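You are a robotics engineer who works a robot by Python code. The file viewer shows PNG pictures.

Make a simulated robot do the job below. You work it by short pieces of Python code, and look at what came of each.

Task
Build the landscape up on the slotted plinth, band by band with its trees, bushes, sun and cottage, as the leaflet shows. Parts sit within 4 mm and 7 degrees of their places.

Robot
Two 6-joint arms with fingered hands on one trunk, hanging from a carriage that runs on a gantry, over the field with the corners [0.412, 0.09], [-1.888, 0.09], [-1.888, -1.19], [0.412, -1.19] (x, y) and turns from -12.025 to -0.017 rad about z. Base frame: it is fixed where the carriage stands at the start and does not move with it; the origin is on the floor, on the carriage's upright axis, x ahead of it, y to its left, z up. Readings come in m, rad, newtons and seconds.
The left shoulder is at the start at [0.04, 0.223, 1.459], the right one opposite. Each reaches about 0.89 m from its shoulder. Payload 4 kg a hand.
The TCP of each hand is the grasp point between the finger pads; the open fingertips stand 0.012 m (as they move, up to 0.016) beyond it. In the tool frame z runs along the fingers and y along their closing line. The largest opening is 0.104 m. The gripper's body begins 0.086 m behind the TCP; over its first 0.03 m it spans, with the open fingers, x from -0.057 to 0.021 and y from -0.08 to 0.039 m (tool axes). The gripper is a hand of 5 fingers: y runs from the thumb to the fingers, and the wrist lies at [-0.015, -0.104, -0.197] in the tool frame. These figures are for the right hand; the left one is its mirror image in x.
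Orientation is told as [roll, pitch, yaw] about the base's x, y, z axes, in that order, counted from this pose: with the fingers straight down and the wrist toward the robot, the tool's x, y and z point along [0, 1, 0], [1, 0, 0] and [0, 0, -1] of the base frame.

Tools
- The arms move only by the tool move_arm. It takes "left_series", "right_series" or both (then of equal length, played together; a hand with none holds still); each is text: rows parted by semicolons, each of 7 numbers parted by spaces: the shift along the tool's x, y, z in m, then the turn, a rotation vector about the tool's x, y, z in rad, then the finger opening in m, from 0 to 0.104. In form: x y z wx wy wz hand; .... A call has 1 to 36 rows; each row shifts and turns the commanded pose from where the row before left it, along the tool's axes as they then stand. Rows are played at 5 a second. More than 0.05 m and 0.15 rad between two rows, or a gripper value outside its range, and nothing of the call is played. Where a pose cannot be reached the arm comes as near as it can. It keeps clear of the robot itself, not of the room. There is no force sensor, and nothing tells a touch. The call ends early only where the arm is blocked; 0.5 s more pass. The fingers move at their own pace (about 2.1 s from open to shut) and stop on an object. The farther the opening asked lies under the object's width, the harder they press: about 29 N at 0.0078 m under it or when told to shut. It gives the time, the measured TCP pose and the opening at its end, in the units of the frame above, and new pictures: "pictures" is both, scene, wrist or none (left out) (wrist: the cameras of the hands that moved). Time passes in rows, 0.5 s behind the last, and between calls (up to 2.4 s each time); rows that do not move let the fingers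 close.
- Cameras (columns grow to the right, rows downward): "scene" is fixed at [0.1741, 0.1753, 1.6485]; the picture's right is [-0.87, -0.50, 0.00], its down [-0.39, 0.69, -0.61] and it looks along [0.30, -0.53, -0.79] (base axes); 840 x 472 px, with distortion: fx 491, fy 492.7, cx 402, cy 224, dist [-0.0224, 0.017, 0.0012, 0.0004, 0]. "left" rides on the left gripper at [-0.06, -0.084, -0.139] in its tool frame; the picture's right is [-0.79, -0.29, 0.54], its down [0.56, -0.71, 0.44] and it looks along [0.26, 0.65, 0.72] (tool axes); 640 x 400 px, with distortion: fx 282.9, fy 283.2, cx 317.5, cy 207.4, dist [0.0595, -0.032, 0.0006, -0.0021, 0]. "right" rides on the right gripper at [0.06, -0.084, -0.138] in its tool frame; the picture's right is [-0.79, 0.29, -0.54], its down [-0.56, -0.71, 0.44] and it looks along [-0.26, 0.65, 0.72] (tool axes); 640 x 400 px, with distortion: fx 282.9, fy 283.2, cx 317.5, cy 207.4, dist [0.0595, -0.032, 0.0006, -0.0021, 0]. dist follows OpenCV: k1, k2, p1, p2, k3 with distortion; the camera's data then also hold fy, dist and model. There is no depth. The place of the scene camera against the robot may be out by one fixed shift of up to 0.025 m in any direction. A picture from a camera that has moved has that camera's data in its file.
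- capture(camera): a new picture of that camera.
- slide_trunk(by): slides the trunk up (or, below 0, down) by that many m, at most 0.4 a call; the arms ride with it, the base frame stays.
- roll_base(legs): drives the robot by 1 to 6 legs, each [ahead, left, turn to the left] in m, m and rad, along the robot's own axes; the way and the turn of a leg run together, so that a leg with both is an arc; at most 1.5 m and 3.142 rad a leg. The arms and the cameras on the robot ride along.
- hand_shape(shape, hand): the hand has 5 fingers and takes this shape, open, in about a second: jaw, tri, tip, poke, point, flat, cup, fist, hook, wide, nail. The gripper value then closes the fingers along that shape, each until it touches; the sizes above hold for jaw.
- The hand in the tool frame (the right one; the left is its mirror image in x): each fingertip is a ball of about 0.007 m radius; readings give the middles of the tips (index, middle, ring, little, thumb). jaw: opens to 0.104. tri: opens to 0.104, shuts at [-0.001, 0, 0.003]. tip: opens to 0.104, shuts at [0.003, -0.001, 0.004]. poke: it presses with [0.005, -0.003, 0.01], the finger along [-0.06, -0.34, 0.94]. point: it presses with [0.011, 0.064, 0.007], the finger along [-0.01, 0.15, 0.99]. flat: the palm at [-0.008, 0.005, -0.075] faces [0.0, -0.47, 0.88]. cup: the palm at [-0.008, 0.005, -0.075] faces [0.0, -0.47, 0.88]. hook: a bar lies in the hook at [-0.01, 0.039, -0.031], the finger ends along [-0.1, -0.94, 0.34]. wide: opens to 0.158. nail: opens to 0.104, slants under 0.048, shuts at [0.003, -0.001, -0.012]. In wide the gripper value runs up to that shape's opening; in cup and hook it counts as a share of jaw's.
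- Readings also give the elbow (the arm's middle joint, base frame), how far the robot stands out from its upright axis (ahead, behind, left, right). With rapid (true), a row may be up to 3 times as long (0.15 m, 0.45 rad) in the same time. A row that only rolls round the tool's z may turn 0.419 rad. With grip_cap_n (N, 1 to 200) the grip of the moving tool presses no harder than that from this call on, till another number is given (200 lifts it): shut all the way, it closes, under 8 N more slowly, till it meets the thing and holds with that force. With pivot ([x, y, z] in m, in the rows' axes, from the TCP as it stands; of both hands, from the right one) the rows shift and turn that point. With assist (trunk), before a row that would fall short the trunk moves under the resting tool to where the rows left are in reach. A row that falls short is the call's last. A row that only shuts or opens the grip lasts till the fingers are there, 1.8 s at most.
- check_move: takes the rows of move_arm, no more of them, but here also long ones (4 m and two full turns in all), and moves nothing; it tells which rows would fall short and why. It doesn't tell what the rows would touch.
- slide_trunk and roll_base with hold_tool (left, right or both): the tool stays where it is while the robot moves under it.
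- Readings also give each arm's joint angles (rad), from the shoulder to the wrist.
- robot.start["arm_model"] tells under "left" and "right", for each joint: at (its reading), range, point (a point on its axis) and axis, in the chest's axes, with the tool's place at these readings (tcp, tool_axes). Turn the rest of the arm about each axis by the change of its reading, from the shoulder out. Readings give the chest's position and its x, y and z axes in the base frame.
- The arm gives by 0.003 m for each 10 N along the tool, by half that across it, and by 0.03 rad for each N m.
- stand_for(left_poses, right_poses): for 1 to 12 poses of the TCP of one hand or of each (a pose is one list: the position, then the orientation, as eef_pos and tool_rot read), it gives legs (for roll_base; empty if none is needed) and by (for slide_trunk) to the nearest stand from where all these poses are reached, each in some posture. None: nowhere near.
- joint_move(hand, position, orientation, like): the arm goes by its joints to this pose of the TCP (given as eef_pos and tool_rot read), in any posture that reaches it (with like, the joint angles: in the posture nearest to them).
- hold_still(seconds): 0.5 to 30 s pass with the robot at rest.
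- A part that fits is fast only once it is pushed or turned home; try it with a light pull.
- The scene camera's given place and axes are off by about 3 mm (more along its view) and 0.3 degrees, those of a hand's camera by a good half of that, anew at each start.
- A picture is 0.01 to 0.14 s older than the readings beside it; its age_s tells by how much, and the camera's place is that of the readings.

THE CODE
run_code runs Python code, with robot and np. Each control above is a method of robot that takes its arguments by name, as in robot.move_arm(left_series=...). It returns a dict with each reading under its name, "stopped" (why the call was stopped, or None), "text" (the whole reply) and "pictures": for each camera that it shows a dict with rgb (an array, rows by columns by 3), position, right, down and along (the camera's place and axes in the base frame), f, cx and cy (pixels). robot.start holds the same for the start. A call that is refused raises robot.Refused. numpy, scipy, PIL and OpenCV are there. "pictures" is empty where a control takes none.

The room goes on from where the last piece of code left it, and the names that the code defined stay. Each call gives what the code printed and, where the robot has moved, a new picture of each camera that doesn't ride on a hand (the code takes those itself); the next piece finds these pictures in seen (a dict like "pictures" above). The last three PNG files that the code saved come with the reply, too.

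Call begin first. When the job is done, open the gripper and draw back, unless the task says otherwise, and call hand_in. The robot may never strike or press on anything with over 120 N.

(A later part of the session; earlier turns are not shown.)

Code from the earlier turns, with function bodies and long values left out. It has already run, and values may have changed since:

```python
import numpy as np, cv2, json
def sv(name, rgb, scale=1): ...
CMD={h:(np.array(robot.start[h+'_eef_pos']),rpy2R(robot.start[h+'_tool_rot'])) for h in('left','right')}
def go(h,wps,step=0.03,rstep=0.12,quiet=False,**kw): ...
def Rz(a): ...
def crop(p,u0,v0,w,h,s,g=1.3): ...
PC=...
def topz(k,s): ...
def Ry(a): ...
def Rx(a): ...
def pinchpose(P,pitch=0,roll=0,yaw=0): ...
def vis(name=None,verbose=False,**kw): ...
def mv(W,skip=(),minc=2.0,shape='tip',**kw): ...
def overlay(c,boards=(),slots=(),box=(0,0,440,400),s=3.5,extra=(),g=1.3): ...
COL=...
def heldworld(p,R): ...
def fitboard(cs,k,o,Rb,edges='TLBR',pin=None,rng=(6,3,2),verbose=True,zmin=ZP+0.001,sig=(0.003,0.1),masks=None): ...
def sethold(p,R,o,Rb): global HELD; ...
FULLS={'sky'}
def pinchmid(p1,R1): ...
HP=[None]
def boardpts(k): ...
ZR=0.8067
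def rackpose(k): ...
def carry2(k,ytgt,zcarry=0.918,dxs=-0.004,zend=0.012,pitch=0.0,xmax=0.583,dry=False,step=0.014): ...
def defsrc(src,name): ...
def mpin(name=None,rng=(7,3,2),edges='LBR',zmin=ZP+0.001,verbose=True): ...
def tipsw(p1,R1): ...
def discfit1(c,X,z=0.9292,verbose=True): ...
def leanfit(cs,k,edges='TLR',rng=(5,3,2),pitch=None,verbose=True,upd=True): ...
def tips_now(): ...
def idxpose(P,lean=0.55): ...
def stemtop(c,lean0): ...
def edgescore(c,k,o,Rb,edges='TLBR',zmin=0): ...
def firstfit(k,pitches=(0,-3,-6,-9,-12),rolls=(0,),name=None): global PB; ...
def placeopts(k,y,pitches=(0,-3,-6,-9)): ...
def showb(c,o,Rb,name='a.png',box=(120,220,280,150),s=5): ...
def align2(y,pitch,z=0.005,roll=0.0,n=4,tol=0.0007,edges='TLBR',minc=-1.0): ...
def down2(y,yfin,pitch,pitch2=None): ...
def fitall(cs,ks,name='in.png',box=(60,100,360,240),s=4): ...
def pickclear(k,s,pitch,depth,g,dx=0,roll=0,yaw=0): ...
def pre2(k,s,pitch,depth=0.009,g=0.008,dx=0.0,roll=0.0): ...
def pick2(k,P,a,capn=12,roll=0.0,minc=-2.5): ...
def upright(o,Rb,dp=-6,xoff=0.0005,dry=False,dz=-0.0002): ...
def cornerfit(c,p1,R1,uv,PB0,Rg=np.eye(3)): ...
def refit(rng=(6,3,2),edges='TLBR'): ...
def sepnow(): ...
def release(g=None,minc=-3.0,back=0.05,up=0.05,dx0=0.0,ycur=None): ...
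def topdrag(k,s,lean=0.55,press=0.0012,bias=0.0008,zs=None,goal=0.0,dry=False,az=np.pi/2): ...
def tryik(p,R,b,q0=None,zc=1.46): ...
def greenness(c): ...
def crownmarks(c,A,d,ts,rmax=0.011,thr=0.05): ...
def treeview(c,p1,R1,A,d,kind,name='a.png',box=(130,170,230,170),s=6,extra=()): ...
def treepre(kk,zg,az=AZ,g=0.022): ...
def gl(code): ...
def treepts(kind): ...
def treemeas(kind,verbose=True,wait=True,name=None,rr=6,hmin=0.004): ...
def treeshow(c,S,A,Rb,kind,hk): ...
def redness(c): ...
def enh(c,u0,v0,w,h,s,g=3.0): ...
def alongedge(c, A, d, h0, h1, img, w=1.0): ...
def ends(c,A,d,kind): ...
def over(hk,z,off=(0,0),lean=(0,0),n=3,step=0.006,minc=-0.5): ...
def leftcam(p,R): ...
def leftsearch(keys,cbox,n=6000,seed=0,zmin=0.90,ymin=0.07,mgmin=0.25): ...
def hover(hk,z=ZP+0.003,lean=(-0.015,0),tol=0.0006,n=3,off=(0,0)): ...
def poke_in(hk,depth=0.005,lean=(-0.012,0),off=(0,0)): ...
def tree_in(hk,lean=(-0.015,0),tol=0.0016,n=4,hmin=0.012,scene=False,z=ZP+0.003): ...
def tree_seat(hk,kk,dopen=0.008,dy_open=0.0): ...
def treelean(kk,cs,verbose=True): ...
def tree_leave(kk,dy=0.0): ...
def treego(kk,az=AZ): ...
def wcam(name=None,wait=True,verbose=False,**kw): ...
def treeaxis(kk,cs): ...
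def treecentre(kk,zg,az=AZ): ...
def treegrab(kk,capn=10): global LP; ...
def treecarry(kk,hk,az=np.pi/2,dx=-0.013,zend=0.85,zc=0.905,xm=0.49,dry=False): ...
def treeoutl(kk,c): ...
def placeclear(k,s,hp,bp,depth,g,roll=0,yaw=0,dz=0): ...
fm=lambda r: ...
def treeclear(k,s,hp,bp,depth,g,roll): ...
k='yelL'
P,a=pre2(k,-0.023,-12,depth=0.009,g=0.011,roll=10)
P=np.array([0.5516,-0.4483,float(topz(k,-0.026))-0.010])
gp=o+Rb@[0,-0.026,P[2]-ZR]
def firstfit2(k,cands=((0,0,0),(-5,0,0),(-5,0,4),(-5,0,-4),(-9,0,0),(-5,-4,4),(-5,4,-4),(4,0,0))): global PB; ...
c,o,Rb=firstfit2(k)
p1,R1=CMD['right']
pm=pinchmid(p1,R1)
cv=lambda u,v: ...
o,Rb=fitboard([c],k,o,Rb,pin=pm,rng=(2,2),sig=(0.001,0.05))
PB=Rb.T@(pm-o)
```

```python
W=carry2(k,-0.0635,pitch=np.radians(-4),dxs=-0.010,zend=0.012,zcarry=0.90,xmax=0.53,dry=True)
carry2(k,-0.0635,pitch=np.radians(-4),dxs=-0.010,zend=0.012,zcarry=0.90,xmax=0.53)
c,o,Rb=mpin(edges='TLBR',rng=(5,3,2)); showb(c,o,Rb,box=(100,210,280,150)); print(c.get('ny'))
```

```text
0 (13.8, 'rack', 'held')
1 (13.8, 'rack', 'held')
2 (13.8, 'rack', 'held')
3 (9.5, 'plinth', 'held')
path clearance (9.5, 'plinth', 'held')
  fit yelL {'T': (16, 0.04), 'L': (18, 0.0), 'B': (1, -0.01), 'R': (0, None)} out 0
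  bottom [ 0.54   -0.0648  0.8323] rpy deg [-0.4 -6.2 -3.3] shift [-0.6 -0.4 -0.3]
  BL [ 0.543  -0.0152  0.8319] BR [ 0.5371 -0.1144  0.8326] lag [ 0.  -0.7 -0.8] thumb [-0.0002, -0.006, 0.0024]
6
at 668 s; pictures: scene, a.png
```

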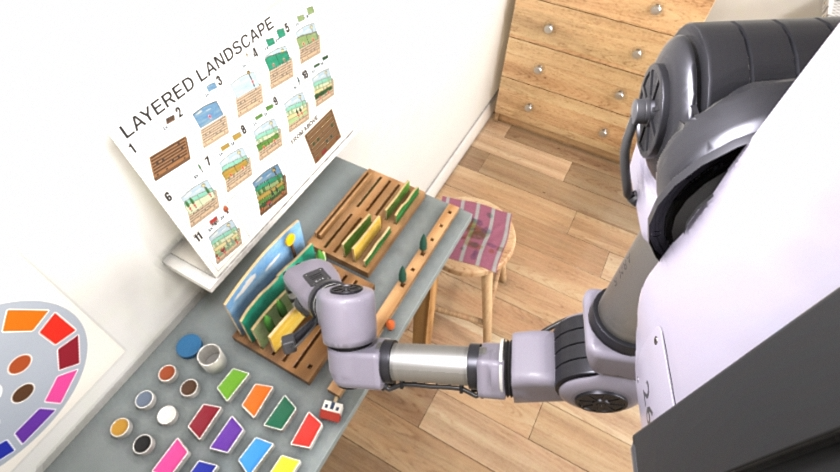

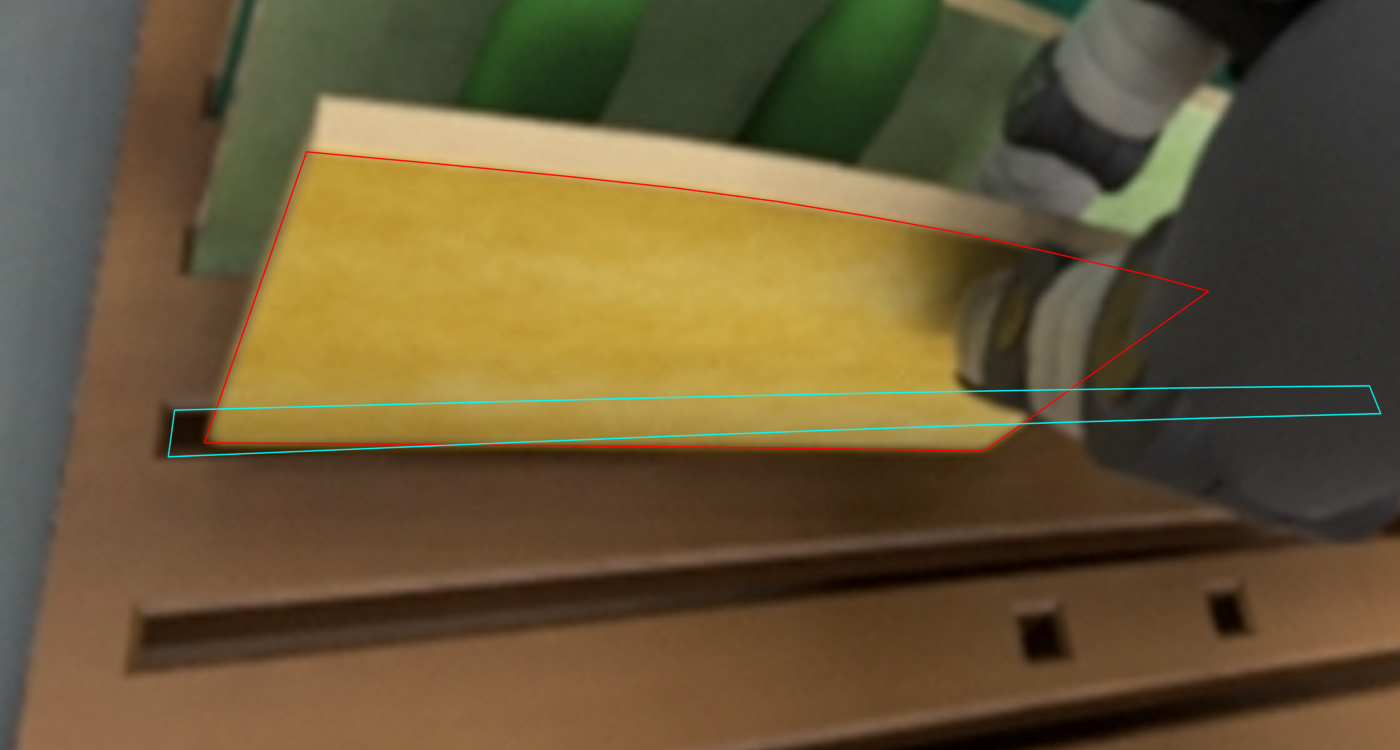

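```python
import inspect
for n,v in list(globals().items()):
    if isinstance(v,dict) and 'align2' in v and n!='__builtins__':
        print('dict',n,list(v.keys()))
import dis
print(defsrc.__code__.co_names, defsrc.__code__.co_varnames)
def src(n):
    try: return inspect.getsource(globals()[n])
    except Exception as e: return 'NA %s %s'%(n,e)
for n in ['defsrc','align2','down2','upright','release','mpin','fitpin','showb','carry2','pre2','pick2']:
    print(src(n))
```

```text
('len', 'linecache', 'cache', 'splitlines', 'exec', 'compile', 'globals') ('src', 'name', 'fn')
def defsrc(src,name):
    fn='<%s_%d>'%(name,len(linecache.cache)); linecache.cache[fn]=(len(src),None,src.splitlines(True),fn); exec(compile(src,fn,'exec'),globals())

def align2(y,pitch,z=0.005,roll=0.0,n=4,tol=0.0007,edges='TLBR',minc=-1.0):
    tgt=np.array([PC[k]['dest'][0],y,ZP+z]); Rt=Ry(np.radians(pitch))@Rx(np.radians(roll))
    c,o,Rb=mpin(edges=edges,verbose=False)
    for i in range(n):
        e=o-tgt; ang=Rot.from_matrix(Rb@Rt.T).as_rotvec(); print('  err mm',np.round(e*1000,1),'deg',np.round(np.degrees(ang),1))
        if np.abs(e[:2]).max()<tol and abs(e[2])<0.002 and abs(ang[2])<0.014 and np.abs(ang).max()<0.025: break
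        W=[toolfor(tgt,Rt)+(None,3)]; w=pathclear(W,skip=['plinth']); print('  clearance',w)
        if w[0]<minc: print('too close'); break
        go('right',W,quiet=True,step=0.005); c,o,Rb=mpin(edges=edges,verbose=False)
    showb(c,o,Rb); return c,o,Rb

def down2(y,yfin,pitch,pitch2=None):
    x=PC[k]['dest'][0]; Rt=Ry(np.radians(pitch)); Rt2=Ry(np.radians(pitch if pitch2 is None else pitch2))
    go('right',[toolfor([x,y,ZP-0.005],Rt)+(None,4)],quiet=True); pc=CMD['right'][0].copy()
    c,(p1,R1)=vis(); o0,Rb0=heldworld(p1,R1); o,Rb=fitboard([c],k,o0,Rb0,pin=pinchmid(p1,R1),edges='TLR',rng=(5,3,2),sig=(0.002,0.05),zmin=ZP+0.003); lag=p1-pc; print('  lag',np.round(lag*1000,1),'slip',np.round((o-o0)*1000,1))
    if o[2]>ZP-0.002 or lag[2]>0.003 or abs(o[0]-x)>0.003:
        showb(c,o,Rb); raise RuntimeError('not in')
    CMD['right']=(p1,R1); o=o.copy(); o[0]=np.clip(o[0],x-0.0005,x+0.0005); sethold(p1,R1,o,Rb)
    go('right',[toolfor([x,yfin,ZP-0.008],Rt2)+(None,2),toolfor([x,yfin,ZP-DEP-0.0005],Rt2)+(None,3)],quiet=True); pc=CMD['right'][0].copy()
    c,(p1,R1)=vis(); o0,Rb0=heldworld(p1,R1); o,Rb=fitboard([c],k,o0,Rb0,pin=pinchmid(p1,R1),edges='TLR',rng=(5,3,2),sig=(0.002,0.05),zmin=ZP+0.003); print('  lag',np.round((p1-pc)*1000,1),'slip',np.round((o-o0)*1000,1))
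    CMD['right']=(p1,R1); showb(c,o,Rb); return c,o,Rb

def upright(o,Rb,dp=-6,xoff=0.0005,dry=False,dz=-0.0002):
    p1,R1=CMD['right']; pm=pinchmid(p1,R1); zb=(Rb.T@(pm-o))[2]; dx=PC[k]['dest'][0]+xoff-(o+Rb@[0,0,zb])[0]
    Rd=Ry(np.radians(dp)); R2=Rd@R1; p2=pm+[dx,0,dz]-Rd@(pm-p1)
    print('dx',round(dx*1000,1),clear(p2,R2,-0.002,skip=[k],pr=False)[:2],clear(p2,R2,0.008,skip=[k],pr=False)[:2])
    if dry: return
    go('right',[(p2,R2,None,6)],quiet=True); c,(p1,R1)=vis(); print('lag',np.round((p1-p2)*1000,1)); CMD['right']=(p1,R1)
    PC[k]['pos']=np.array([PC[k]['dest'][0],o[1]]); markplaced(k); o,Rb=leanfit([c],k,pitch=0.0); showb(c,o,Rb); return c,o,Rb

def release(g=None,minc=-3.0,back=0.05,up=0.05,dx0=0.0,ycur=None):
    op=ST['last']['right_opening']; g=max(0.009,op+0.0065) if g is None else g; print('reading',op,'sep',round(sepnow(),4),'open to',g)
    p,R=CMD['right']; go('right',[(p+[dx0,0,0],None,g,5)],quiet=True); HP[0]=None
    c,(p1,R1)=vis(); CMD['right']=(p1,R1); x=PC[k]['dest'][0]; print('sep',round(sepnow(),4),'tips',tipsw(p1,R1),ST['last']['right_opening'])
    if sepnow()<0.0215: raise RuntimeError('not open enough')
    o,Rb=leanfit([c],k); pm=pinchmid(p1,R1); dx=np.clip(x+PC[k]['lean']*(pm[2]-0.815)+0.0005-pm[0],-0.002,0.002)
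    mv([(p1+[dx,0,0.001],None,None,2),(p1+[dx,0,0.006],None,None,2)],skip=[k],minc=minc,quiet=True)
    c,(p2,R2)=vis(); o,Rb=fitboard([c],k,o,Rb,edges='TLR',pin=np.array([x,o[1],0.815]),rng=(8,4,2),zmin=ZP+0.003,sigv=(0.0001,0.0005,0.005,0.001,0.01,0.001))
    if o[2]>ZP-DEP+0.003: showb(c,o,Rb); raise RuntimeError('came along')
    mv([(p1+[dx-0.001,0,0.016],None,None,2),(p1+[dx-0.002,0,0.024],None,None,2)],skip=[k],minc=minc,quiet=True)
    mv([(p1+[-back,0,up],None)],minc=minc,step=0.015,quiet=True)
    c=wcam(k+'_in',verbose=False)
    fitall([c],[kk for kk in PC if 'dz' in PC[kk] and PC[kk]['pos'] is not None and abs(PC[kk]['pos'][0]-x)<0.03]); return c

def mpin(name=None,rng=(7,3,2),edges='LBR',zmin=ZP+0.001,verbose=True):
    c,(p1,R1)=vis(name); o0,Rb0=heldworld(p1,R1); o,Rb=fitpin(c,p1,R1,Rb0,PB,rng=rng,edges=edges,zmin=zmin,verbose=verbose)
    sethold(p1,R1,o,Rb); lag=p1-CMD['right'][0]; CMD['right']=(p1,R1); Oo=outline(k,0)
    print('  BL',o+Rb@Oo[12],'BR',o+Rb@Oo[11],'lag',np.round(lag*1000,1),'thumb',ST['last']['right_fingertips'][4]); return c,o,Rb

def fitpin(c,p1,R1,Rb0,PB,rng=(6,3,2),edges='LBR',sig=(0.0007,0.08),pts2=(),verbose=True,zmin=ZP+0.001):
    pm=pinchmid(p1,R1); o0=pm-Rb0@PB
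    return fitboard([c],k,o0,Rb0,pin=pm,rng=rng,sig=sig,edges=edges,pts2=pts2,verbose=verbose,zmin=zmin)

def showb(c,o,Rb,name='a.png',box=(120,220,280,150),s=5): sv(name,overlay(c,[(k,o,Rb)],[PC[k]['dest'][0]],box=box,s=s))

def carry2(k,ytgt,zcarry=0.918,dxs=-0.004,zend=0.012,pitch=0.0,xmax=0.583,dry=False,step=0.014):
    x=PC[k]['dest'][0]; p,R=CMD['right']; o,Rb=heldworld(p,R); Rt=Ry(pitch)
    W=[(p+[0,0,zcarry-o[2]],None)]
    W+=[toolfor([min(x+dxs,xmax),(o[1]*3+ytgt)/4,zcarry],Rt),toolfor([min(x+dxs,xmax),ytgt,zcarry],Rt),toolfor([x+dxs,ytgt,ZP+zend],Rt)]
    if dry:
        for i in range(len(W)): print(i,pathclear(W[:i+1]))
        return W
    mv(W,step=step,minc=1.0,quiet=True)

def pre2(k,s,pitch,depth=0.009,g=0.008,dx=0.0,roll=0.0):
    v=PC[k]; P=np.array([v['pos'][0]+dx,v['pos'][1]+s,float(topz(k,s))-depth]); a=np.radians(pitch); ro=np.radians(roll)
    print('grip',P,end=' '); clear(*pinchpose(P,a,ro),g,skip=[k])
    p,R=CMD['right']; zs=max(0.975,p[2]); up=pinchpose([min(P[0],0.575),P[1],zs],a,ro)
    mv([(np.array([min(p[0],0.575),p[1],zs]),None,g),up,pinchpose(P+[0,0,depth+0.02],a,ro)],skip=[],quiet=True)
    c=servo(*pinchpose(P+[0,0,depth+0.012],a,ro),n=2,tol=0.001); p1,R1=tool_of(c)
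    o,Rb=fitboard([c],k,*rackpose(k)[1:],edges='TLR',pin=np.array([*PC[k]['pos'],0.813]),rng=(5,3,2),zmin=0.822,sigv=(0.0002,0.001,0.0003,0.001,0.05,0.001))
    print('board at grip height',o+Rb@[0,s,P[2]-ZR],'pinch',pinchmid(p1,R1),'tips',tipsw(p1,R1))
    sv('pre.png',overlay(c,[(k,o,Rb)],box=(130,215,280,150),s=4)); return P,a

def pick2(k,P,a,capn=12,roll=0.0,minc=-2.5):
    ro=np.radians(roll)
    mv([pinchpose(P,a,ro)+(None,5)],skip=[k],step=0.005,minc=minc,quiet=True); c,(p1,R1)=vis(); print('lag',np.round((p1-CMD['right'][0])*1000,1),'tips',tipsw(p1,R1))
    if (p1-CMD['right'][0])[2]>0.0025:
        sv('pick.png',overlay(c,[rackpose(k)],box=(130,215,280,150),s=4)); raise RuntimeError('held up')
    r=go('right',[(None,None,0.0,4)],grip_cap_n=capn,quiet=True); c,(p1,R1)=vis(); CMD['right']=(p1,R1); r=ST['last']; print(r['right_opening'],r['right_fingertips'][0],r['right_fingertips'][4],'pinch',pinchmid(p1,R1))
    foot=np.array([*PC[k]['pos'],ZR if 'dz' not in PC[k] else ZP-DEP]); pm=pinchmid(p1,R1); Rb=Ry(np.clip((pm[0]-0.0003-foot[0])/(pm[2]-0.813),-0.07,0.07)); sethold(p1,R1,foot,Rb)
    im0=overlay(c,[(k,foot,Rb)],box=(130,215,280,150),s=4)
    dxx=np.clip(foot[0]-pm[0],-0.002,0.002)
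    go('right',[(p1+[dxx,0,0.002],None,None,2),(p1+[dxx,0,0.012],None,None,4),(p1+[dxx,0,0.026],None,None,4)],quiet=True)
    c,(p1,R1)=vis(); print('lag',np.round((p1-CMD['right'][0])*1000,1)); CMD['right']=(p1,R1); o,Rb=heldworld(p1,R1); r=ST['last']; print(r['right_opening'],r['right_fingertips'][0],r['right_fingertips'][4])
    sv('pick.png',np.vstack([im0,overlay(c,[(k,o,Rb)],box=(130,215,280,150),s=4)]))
at 668 s; pictures: none, as the robot has not moved
```

```python
c,o,Rb=mpin(edges='TLBR'); showb(c,o,Rb); sv('b.png',crop(c,0,0,640,400,2,1.3)); print(k,PB)
```

```text
fit yelL {'T': (16, 0.03), 'L': (18, -0.01), 'B': (0, None), 'R': (0, None)} out 0
  bottom [ 0.542  -0.0651  0.8326] rpy deg [-0.6 -7.9 -3.6] shift [-0.2 -0.5 -0.1]
  BL [ 0.5451 -0.0155  0.8321] BR [ 0.5388 -0.1147  0.8331] lag [-0.   0.1  0. ] thumb [-0.0002, -0.006, 0.0024]
yelL [ 0.0007 -0.0271  0.0525]
at 668 s; pictures: scene, a.png, b.png
```

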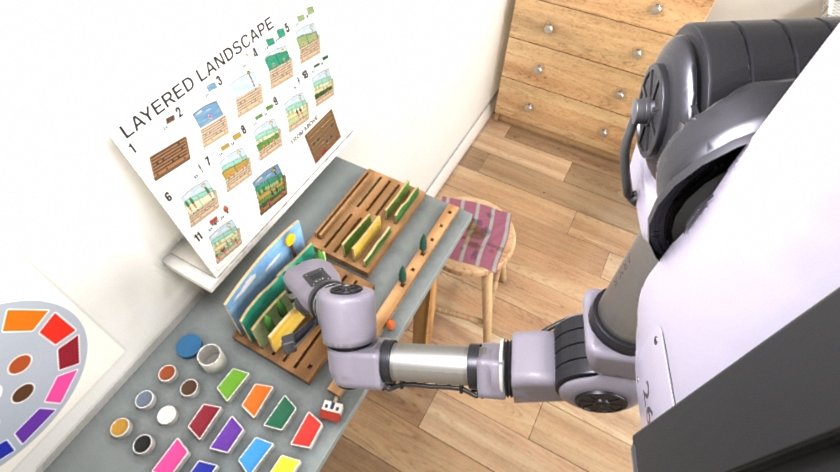

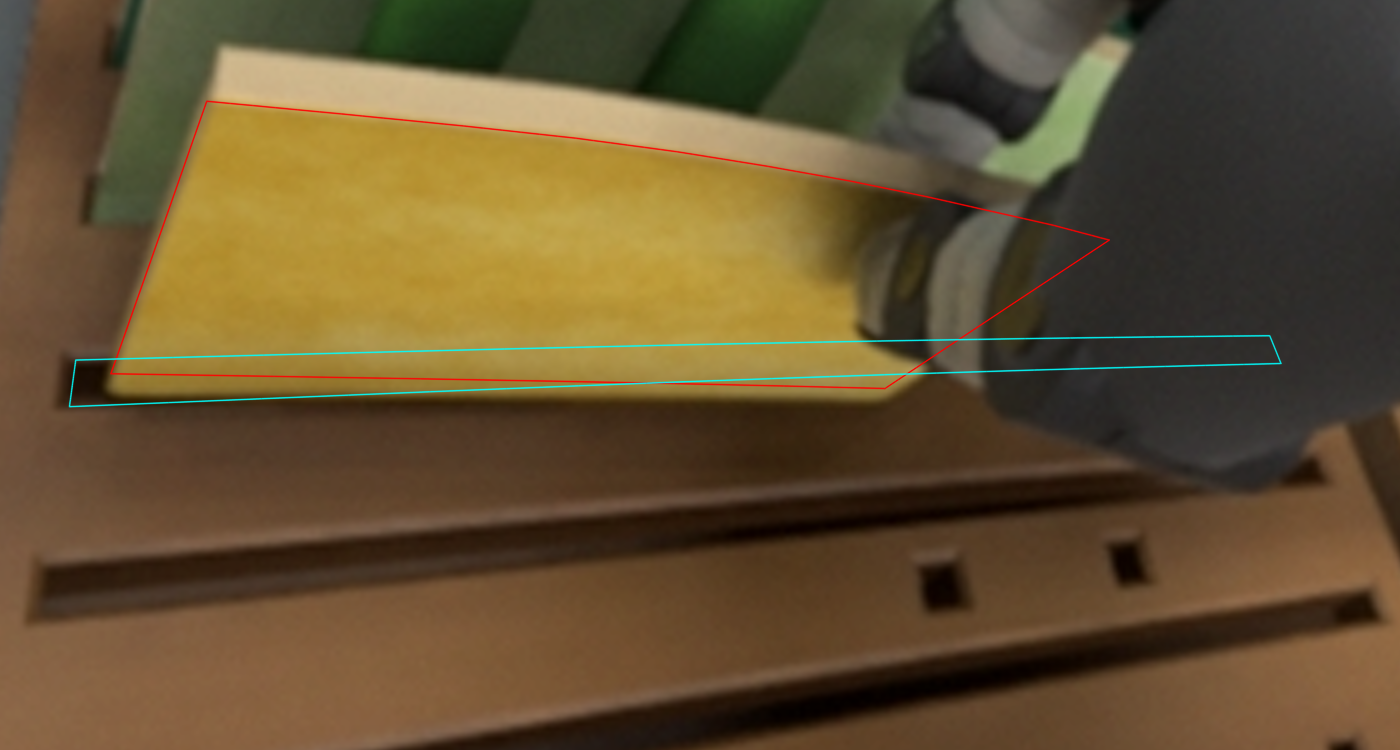

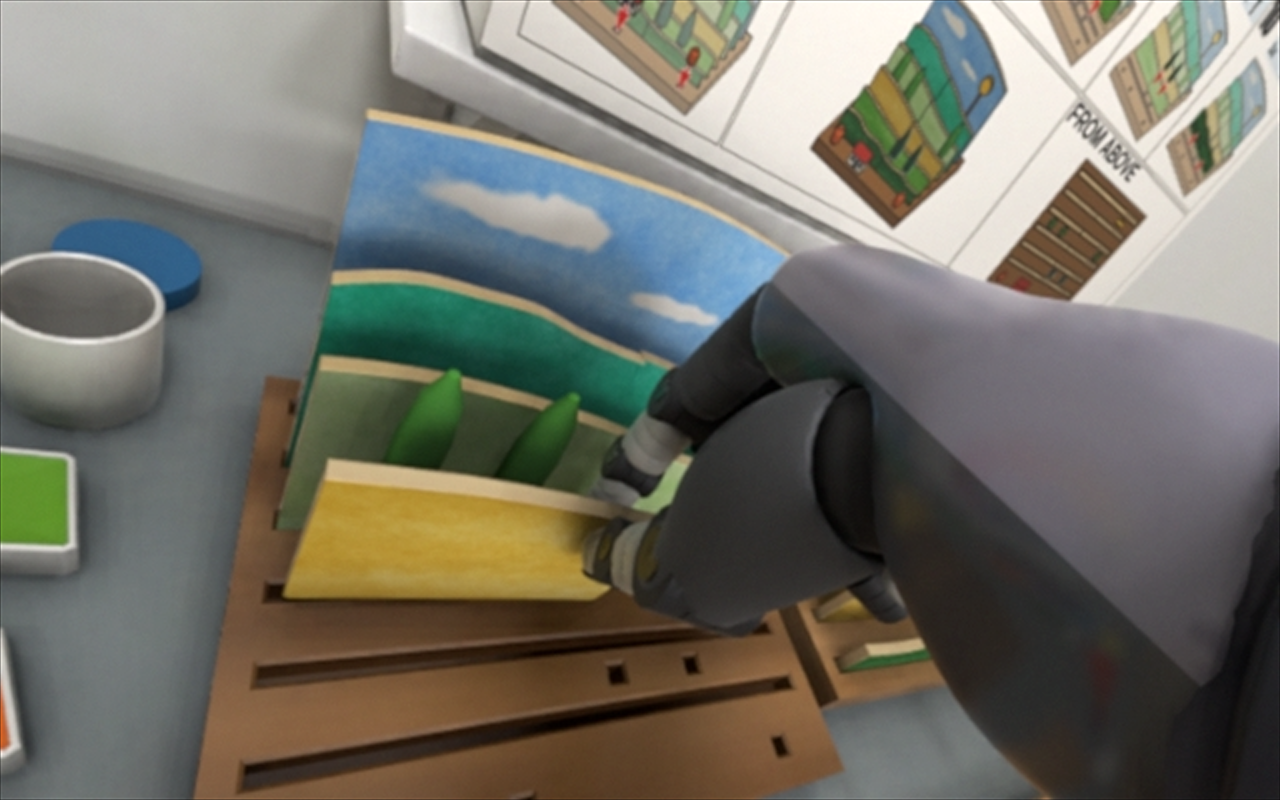

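```python
import marshal
s_=src('edgepts').replace("for j in range(3)],1)@col\n","for j in range(3)],1)@col\n        if col is COL['yel']: sgn=sgn+0.0009*np.minimum(map_coordinates(rgb[...,1],[L[:,1],L[:,0]],order=1),90)\n",1)
defsrc(s_,'edgepts')
c,o,Rb=mpin(edges='TLBR'); c,o,Rb=mpin(edges='TLBR'); showb(c,o,Rb)
```

```text
fit yelL {'T': (16, 0.04), 'L': (19, -0.02), 'B': (3, -0.01), 'R': (0, None)} out 0
  bottom [ 0.54   -0.0646  0.8323] rpy deg [-0.4 -6.2 -3.3] shift [-0.6 -0.3 -0.2]
  BL [ 0.5429 -0.015   0.832 ] BR [ 0.5371 -0.1142  0.8327] lag [ 0.  0. -0.] thumb [-0.0002, -0.006, 0.0024]
  fit yelL {'T': (16, 0.01), 'L': (19, -0.05), 'B': (4, -0.0), 'R': (0, None)} out 0
  bottom [ 0.54   -0.0646  0.8323] rpy deg [-0.4 -6.2 -3.3] shift [-0.6 -0.3 -0.2]
  BL [ 0.5429 -0.015   0.832 ] BR [ 0.5371 -0.1142  0.8326] lag [-0. -0. -0.] thumb [-0.0002, -0.006, 0.0024]
at 669 s; pictures: scene, a.png
```

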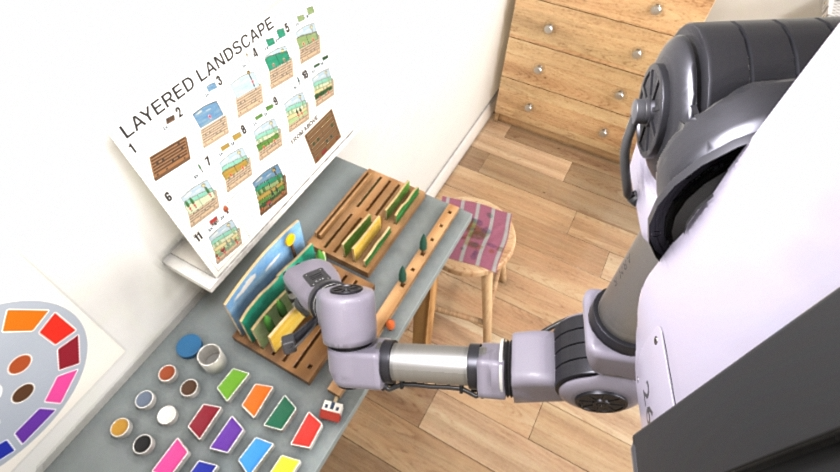

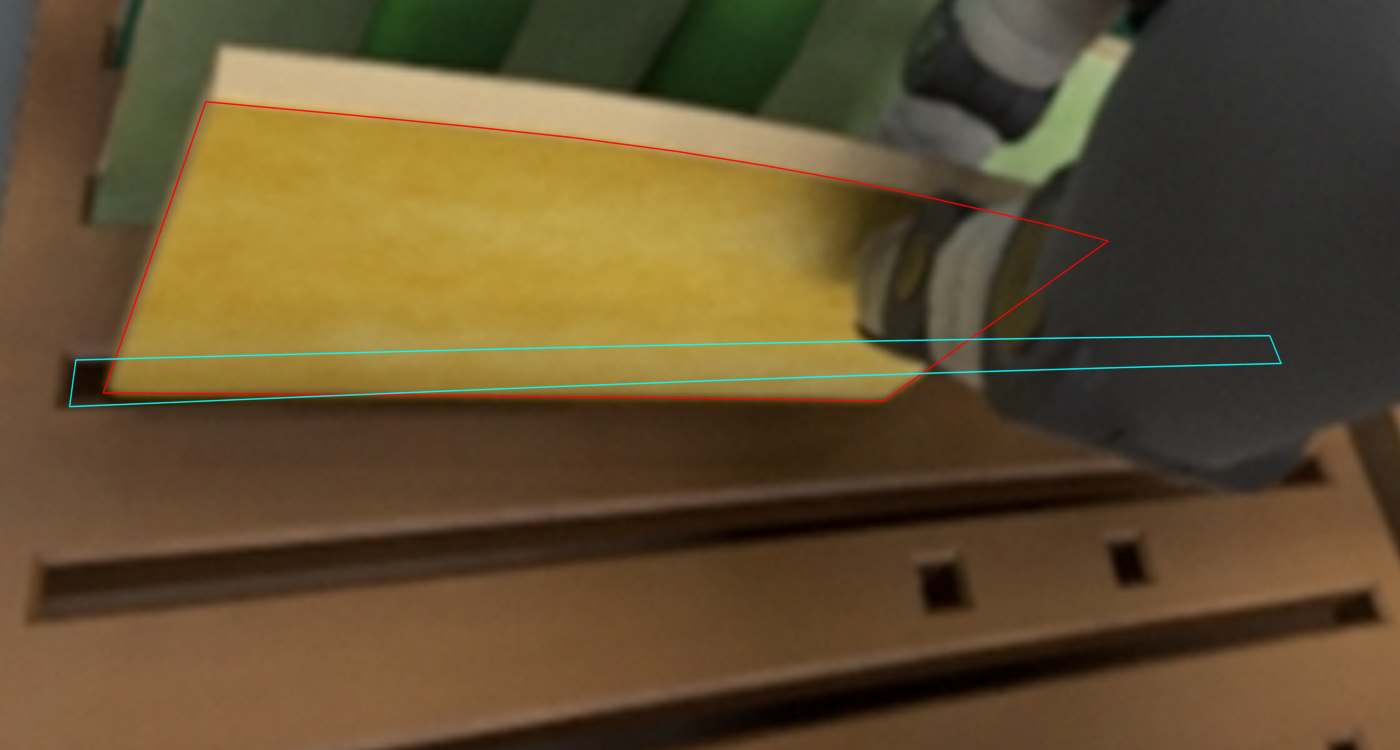

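```python
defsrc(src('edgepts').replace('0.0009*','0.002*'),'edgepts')
c,o,Rb=mpin(edges='TLBR')
placeopts(k,-0.0635)
c,o,Rb=align2(-0.0635,-4)
```

```text
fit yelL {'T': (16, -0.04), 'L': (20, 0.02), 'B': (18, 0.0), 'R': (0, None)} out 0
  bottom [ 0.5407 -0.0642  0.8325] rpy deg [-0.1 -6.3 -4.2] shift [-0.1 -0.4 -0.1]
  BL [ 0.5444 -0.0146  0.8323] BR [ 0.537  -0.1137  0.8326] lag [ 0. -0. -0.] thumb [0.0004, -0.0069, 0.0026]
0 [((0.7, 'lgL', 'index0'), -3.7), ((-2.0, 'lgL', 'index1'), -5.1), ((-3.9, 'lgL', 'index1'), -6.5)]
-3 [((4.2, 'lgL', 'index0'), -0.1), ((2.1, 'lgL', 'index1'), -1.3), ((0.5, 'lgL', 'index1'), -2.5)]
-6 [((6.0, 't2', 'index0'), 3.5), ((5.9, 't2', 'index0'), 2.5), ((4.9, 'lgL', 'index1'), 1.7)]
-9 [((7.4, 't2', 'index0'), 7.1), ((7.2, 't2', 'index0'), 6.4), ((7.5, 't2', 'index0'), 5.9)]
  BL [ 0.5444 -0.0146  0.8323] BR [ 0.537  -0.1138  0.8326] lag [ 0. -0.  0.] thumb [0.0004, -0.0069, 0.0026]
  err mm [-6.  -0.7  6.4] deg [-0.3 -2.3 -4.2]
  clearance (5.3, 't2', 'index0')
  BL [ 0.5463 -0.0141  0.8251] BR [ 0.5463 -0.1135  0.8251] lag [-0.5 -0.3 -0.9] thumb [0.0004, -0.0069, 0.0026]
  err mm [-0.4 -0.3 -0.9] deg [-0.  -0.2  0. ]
at 672 s; pictures: scene, a.png
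```

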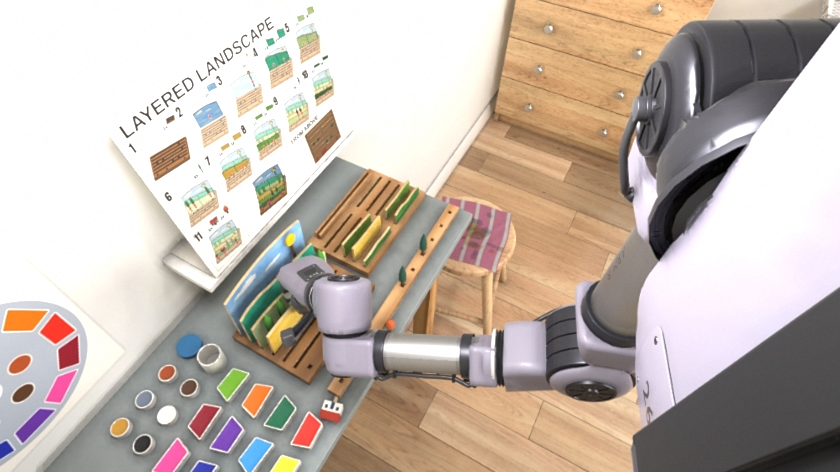

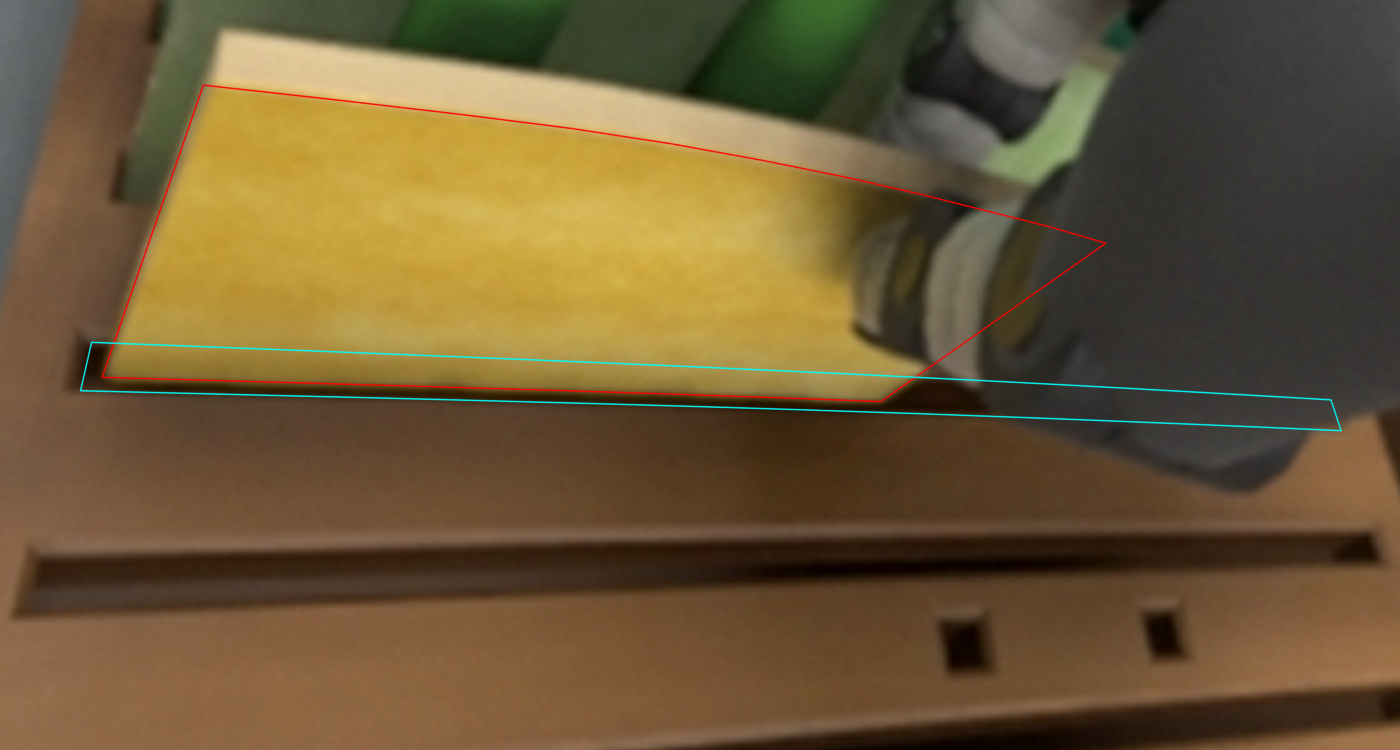

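```python
c,o,Rb=align2(-0.0635,-4); c,o,Rb=down2(-0.0635,-0.062,-4,-3.3); upright(o,Rb,dp=-7,xoff=-0.001,dry=True)
```

```text
BL [ 0.5463 -0.0141  0.825 ] BR [ 0.5463 -0.1135  0.8251] lag [-0.   0.  -0.1] thumb [0.0004, -0.0069, 0.0026]
  err mm [-0.5 -0.3 -1. ] deg [-0.  -0.1  0. ]
  fit yelL {'T': (16, -0.02), 'L': (19, 0.02), 'R': (0, None)} out 0
  bottom [ 0.5479 -0.0629  0.8162] rpy deg [ 0.  -4.4 -0.4] shift [-0.1 -0.1 -0.3]
  lag [0.6 0.7 0.5] slip [ 0.4 -0.  -0.2]
  fit yelL {'T': (16, -0.0), 'L': (17, -0.0), 'R': (0, None)} out 0
  bottom [ 0.5464 -0.0625  0.8099] rpy deg [ 0.5 -2.9 -0.4] shift [0.1 0.  0.7]
  lag [-0.2 -0.9  0.5] slip [-0.2  0.2  0.8]
dx 1.9 [(2.4, 'lgL', 'index1'), (3.8, 't2', 'index0')] [(-1.4, 'lgL', 'index1'), (5.0, 't2', 'index0')]
at 675 s; pictures: scene, a.png
```

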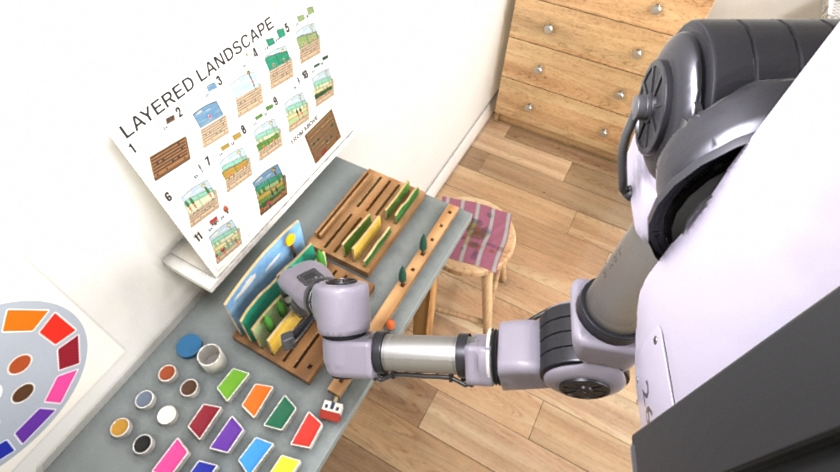

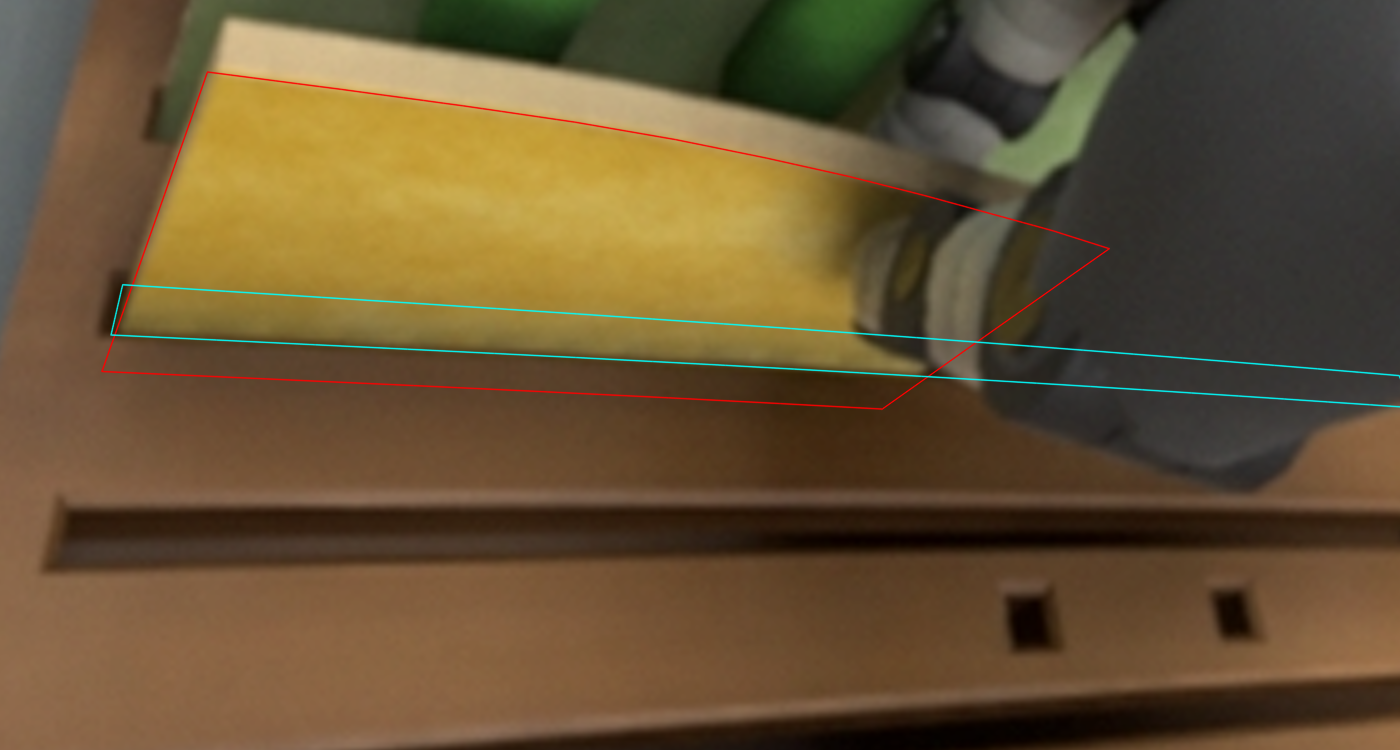

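```python
upright(o,Rb,dp=-10,xoff=-0.001,dry=True)
c,o,Rb=upright(o,Rb,dp=-9,xoff=-0.001,dz=-0.0005)
```

```text
dx 1.9 [(3.7, 't2', 'index0'), (3.8, 'lgL', 'index1')] [(0.0, 'lgL', 'index1'), (5.0, 't2', 'index0')]
dx 1.9 [(3.4, 'lgL', 'index1'), (3.8, 't2', 'index0')] [(-0.4, 'lgL', 'index1'), (5.0, 't2', 'index0')]
lag [-1.4  0.4  0.3]
  fit yelL {'T': (16, 0.01), 'L': (16, 0.02), 'R': (0, None)} out 0
  bottom [ 0.547  -0.0628  0.809 ] rpy deg [ 0. -2. -0.] shift [-0.  -0.4 -0. ]
at 677 s; pictures: scene, a.png
```

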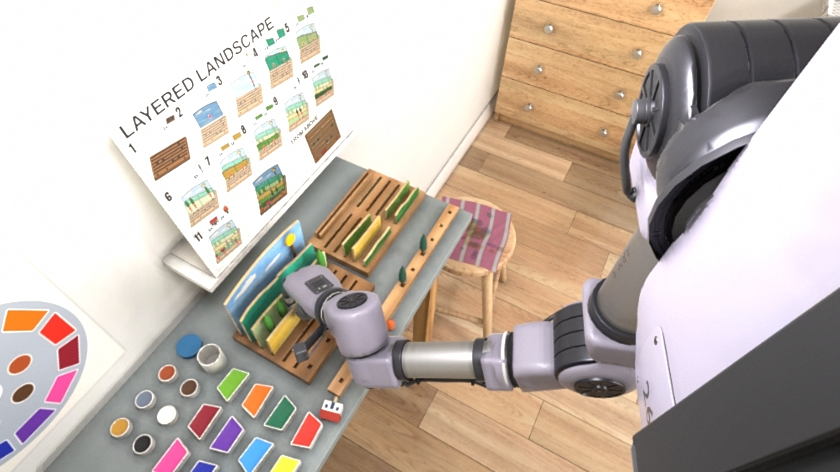

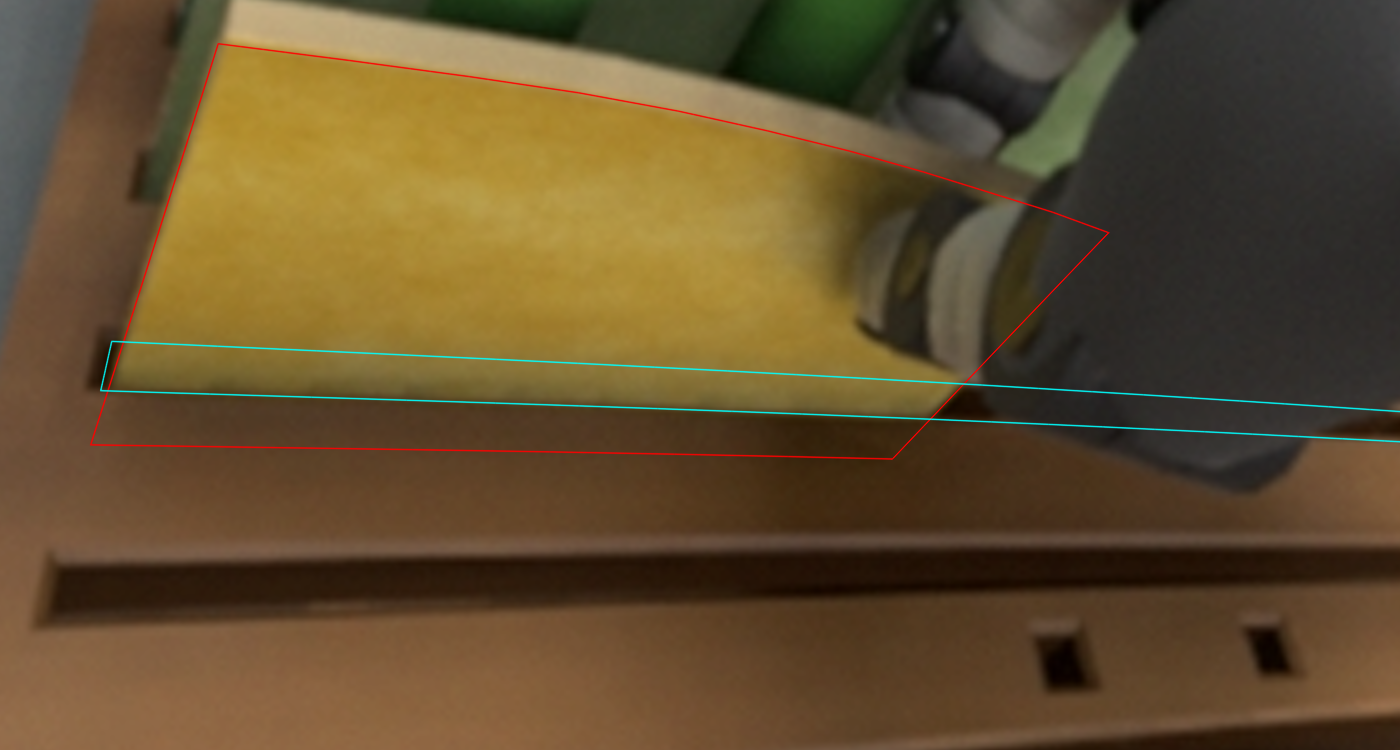

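```python
p,R=CMD['right']; go('right',[(p+[0.0012,0.0014,0],None,None,4)],quiet=True); c,(p1,R1)=vis(); print('lag',np.round((p1-CMD['right'][0])*1000,1)); CMD['right']=(p1,R1)
o,Rb=leanfit([c],k); PC[k]['pos']=np.array([PC[k]['dest'][0],o[1]])
c=release(); FULLS.add('yel')
```

```text
lag [-0.4 -0.8 -0.2]
  fit yelL {'T': (16, 0.06), 'L': (16, 0.01), 'R': (0, None)} out 0
  bottom [ 0.5468 -0.0627  0.809 ] rpy deg [ 0.  -0.8 -0. ] shift [-0.  -0.2 -0. ]
reading 0.0019 sep 0.0137 open to 0.009
sep 0.0235 tips [[ 0.5577 -0.09    0.863 ]
 [ 0.5354 -0.0864  0.8564]] 0.011
  fit yelL {'T': (16, 0.05), 'L': (16, -0.02), 'R': (0, None)} out 0
  bottom [ 0.547  -0.0626  0.809 ] rpy deg [ 0.  -2.1 -0. ] shift [-0.   0.1 -0. ]
path clearance (-0.7, 'lgL', 'index1')
  fit yelL {'T': (16, -0.0), 'L': (16, -0.02), 'R': (0, None)} out 0
  bottom [ 0.547  -0.0625  0.8088] rpy deg [ 0. -2. -0.] shift [ 0.   0.  -0.1]
path clearance (0.7, 'lgL', 'index0')
path clearance (6.1, 't2', 'index0')
  fit lgL {'T': (20, -0.07), 'L': (13, -0.01), 'R': (0, -2.27)} out 14
  bottom [ 0.5706 -0.0611  0.8091] rpy deg [ 0.  -0.4 -0. ] shift [0.  0.8 0.1]
  not seen lgR
  fit yelL {'T': (26, 0.01), 'L': (16, -0.04), 'R': (8, -0.03)} out 0
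  bottom [ 0.547  -0.0624  0.809 ] rpy deg [ 0.  -2.2 -0. ] shift [-0.   0.2  0. ]
at 686 s; pictures: scene, in.png
```

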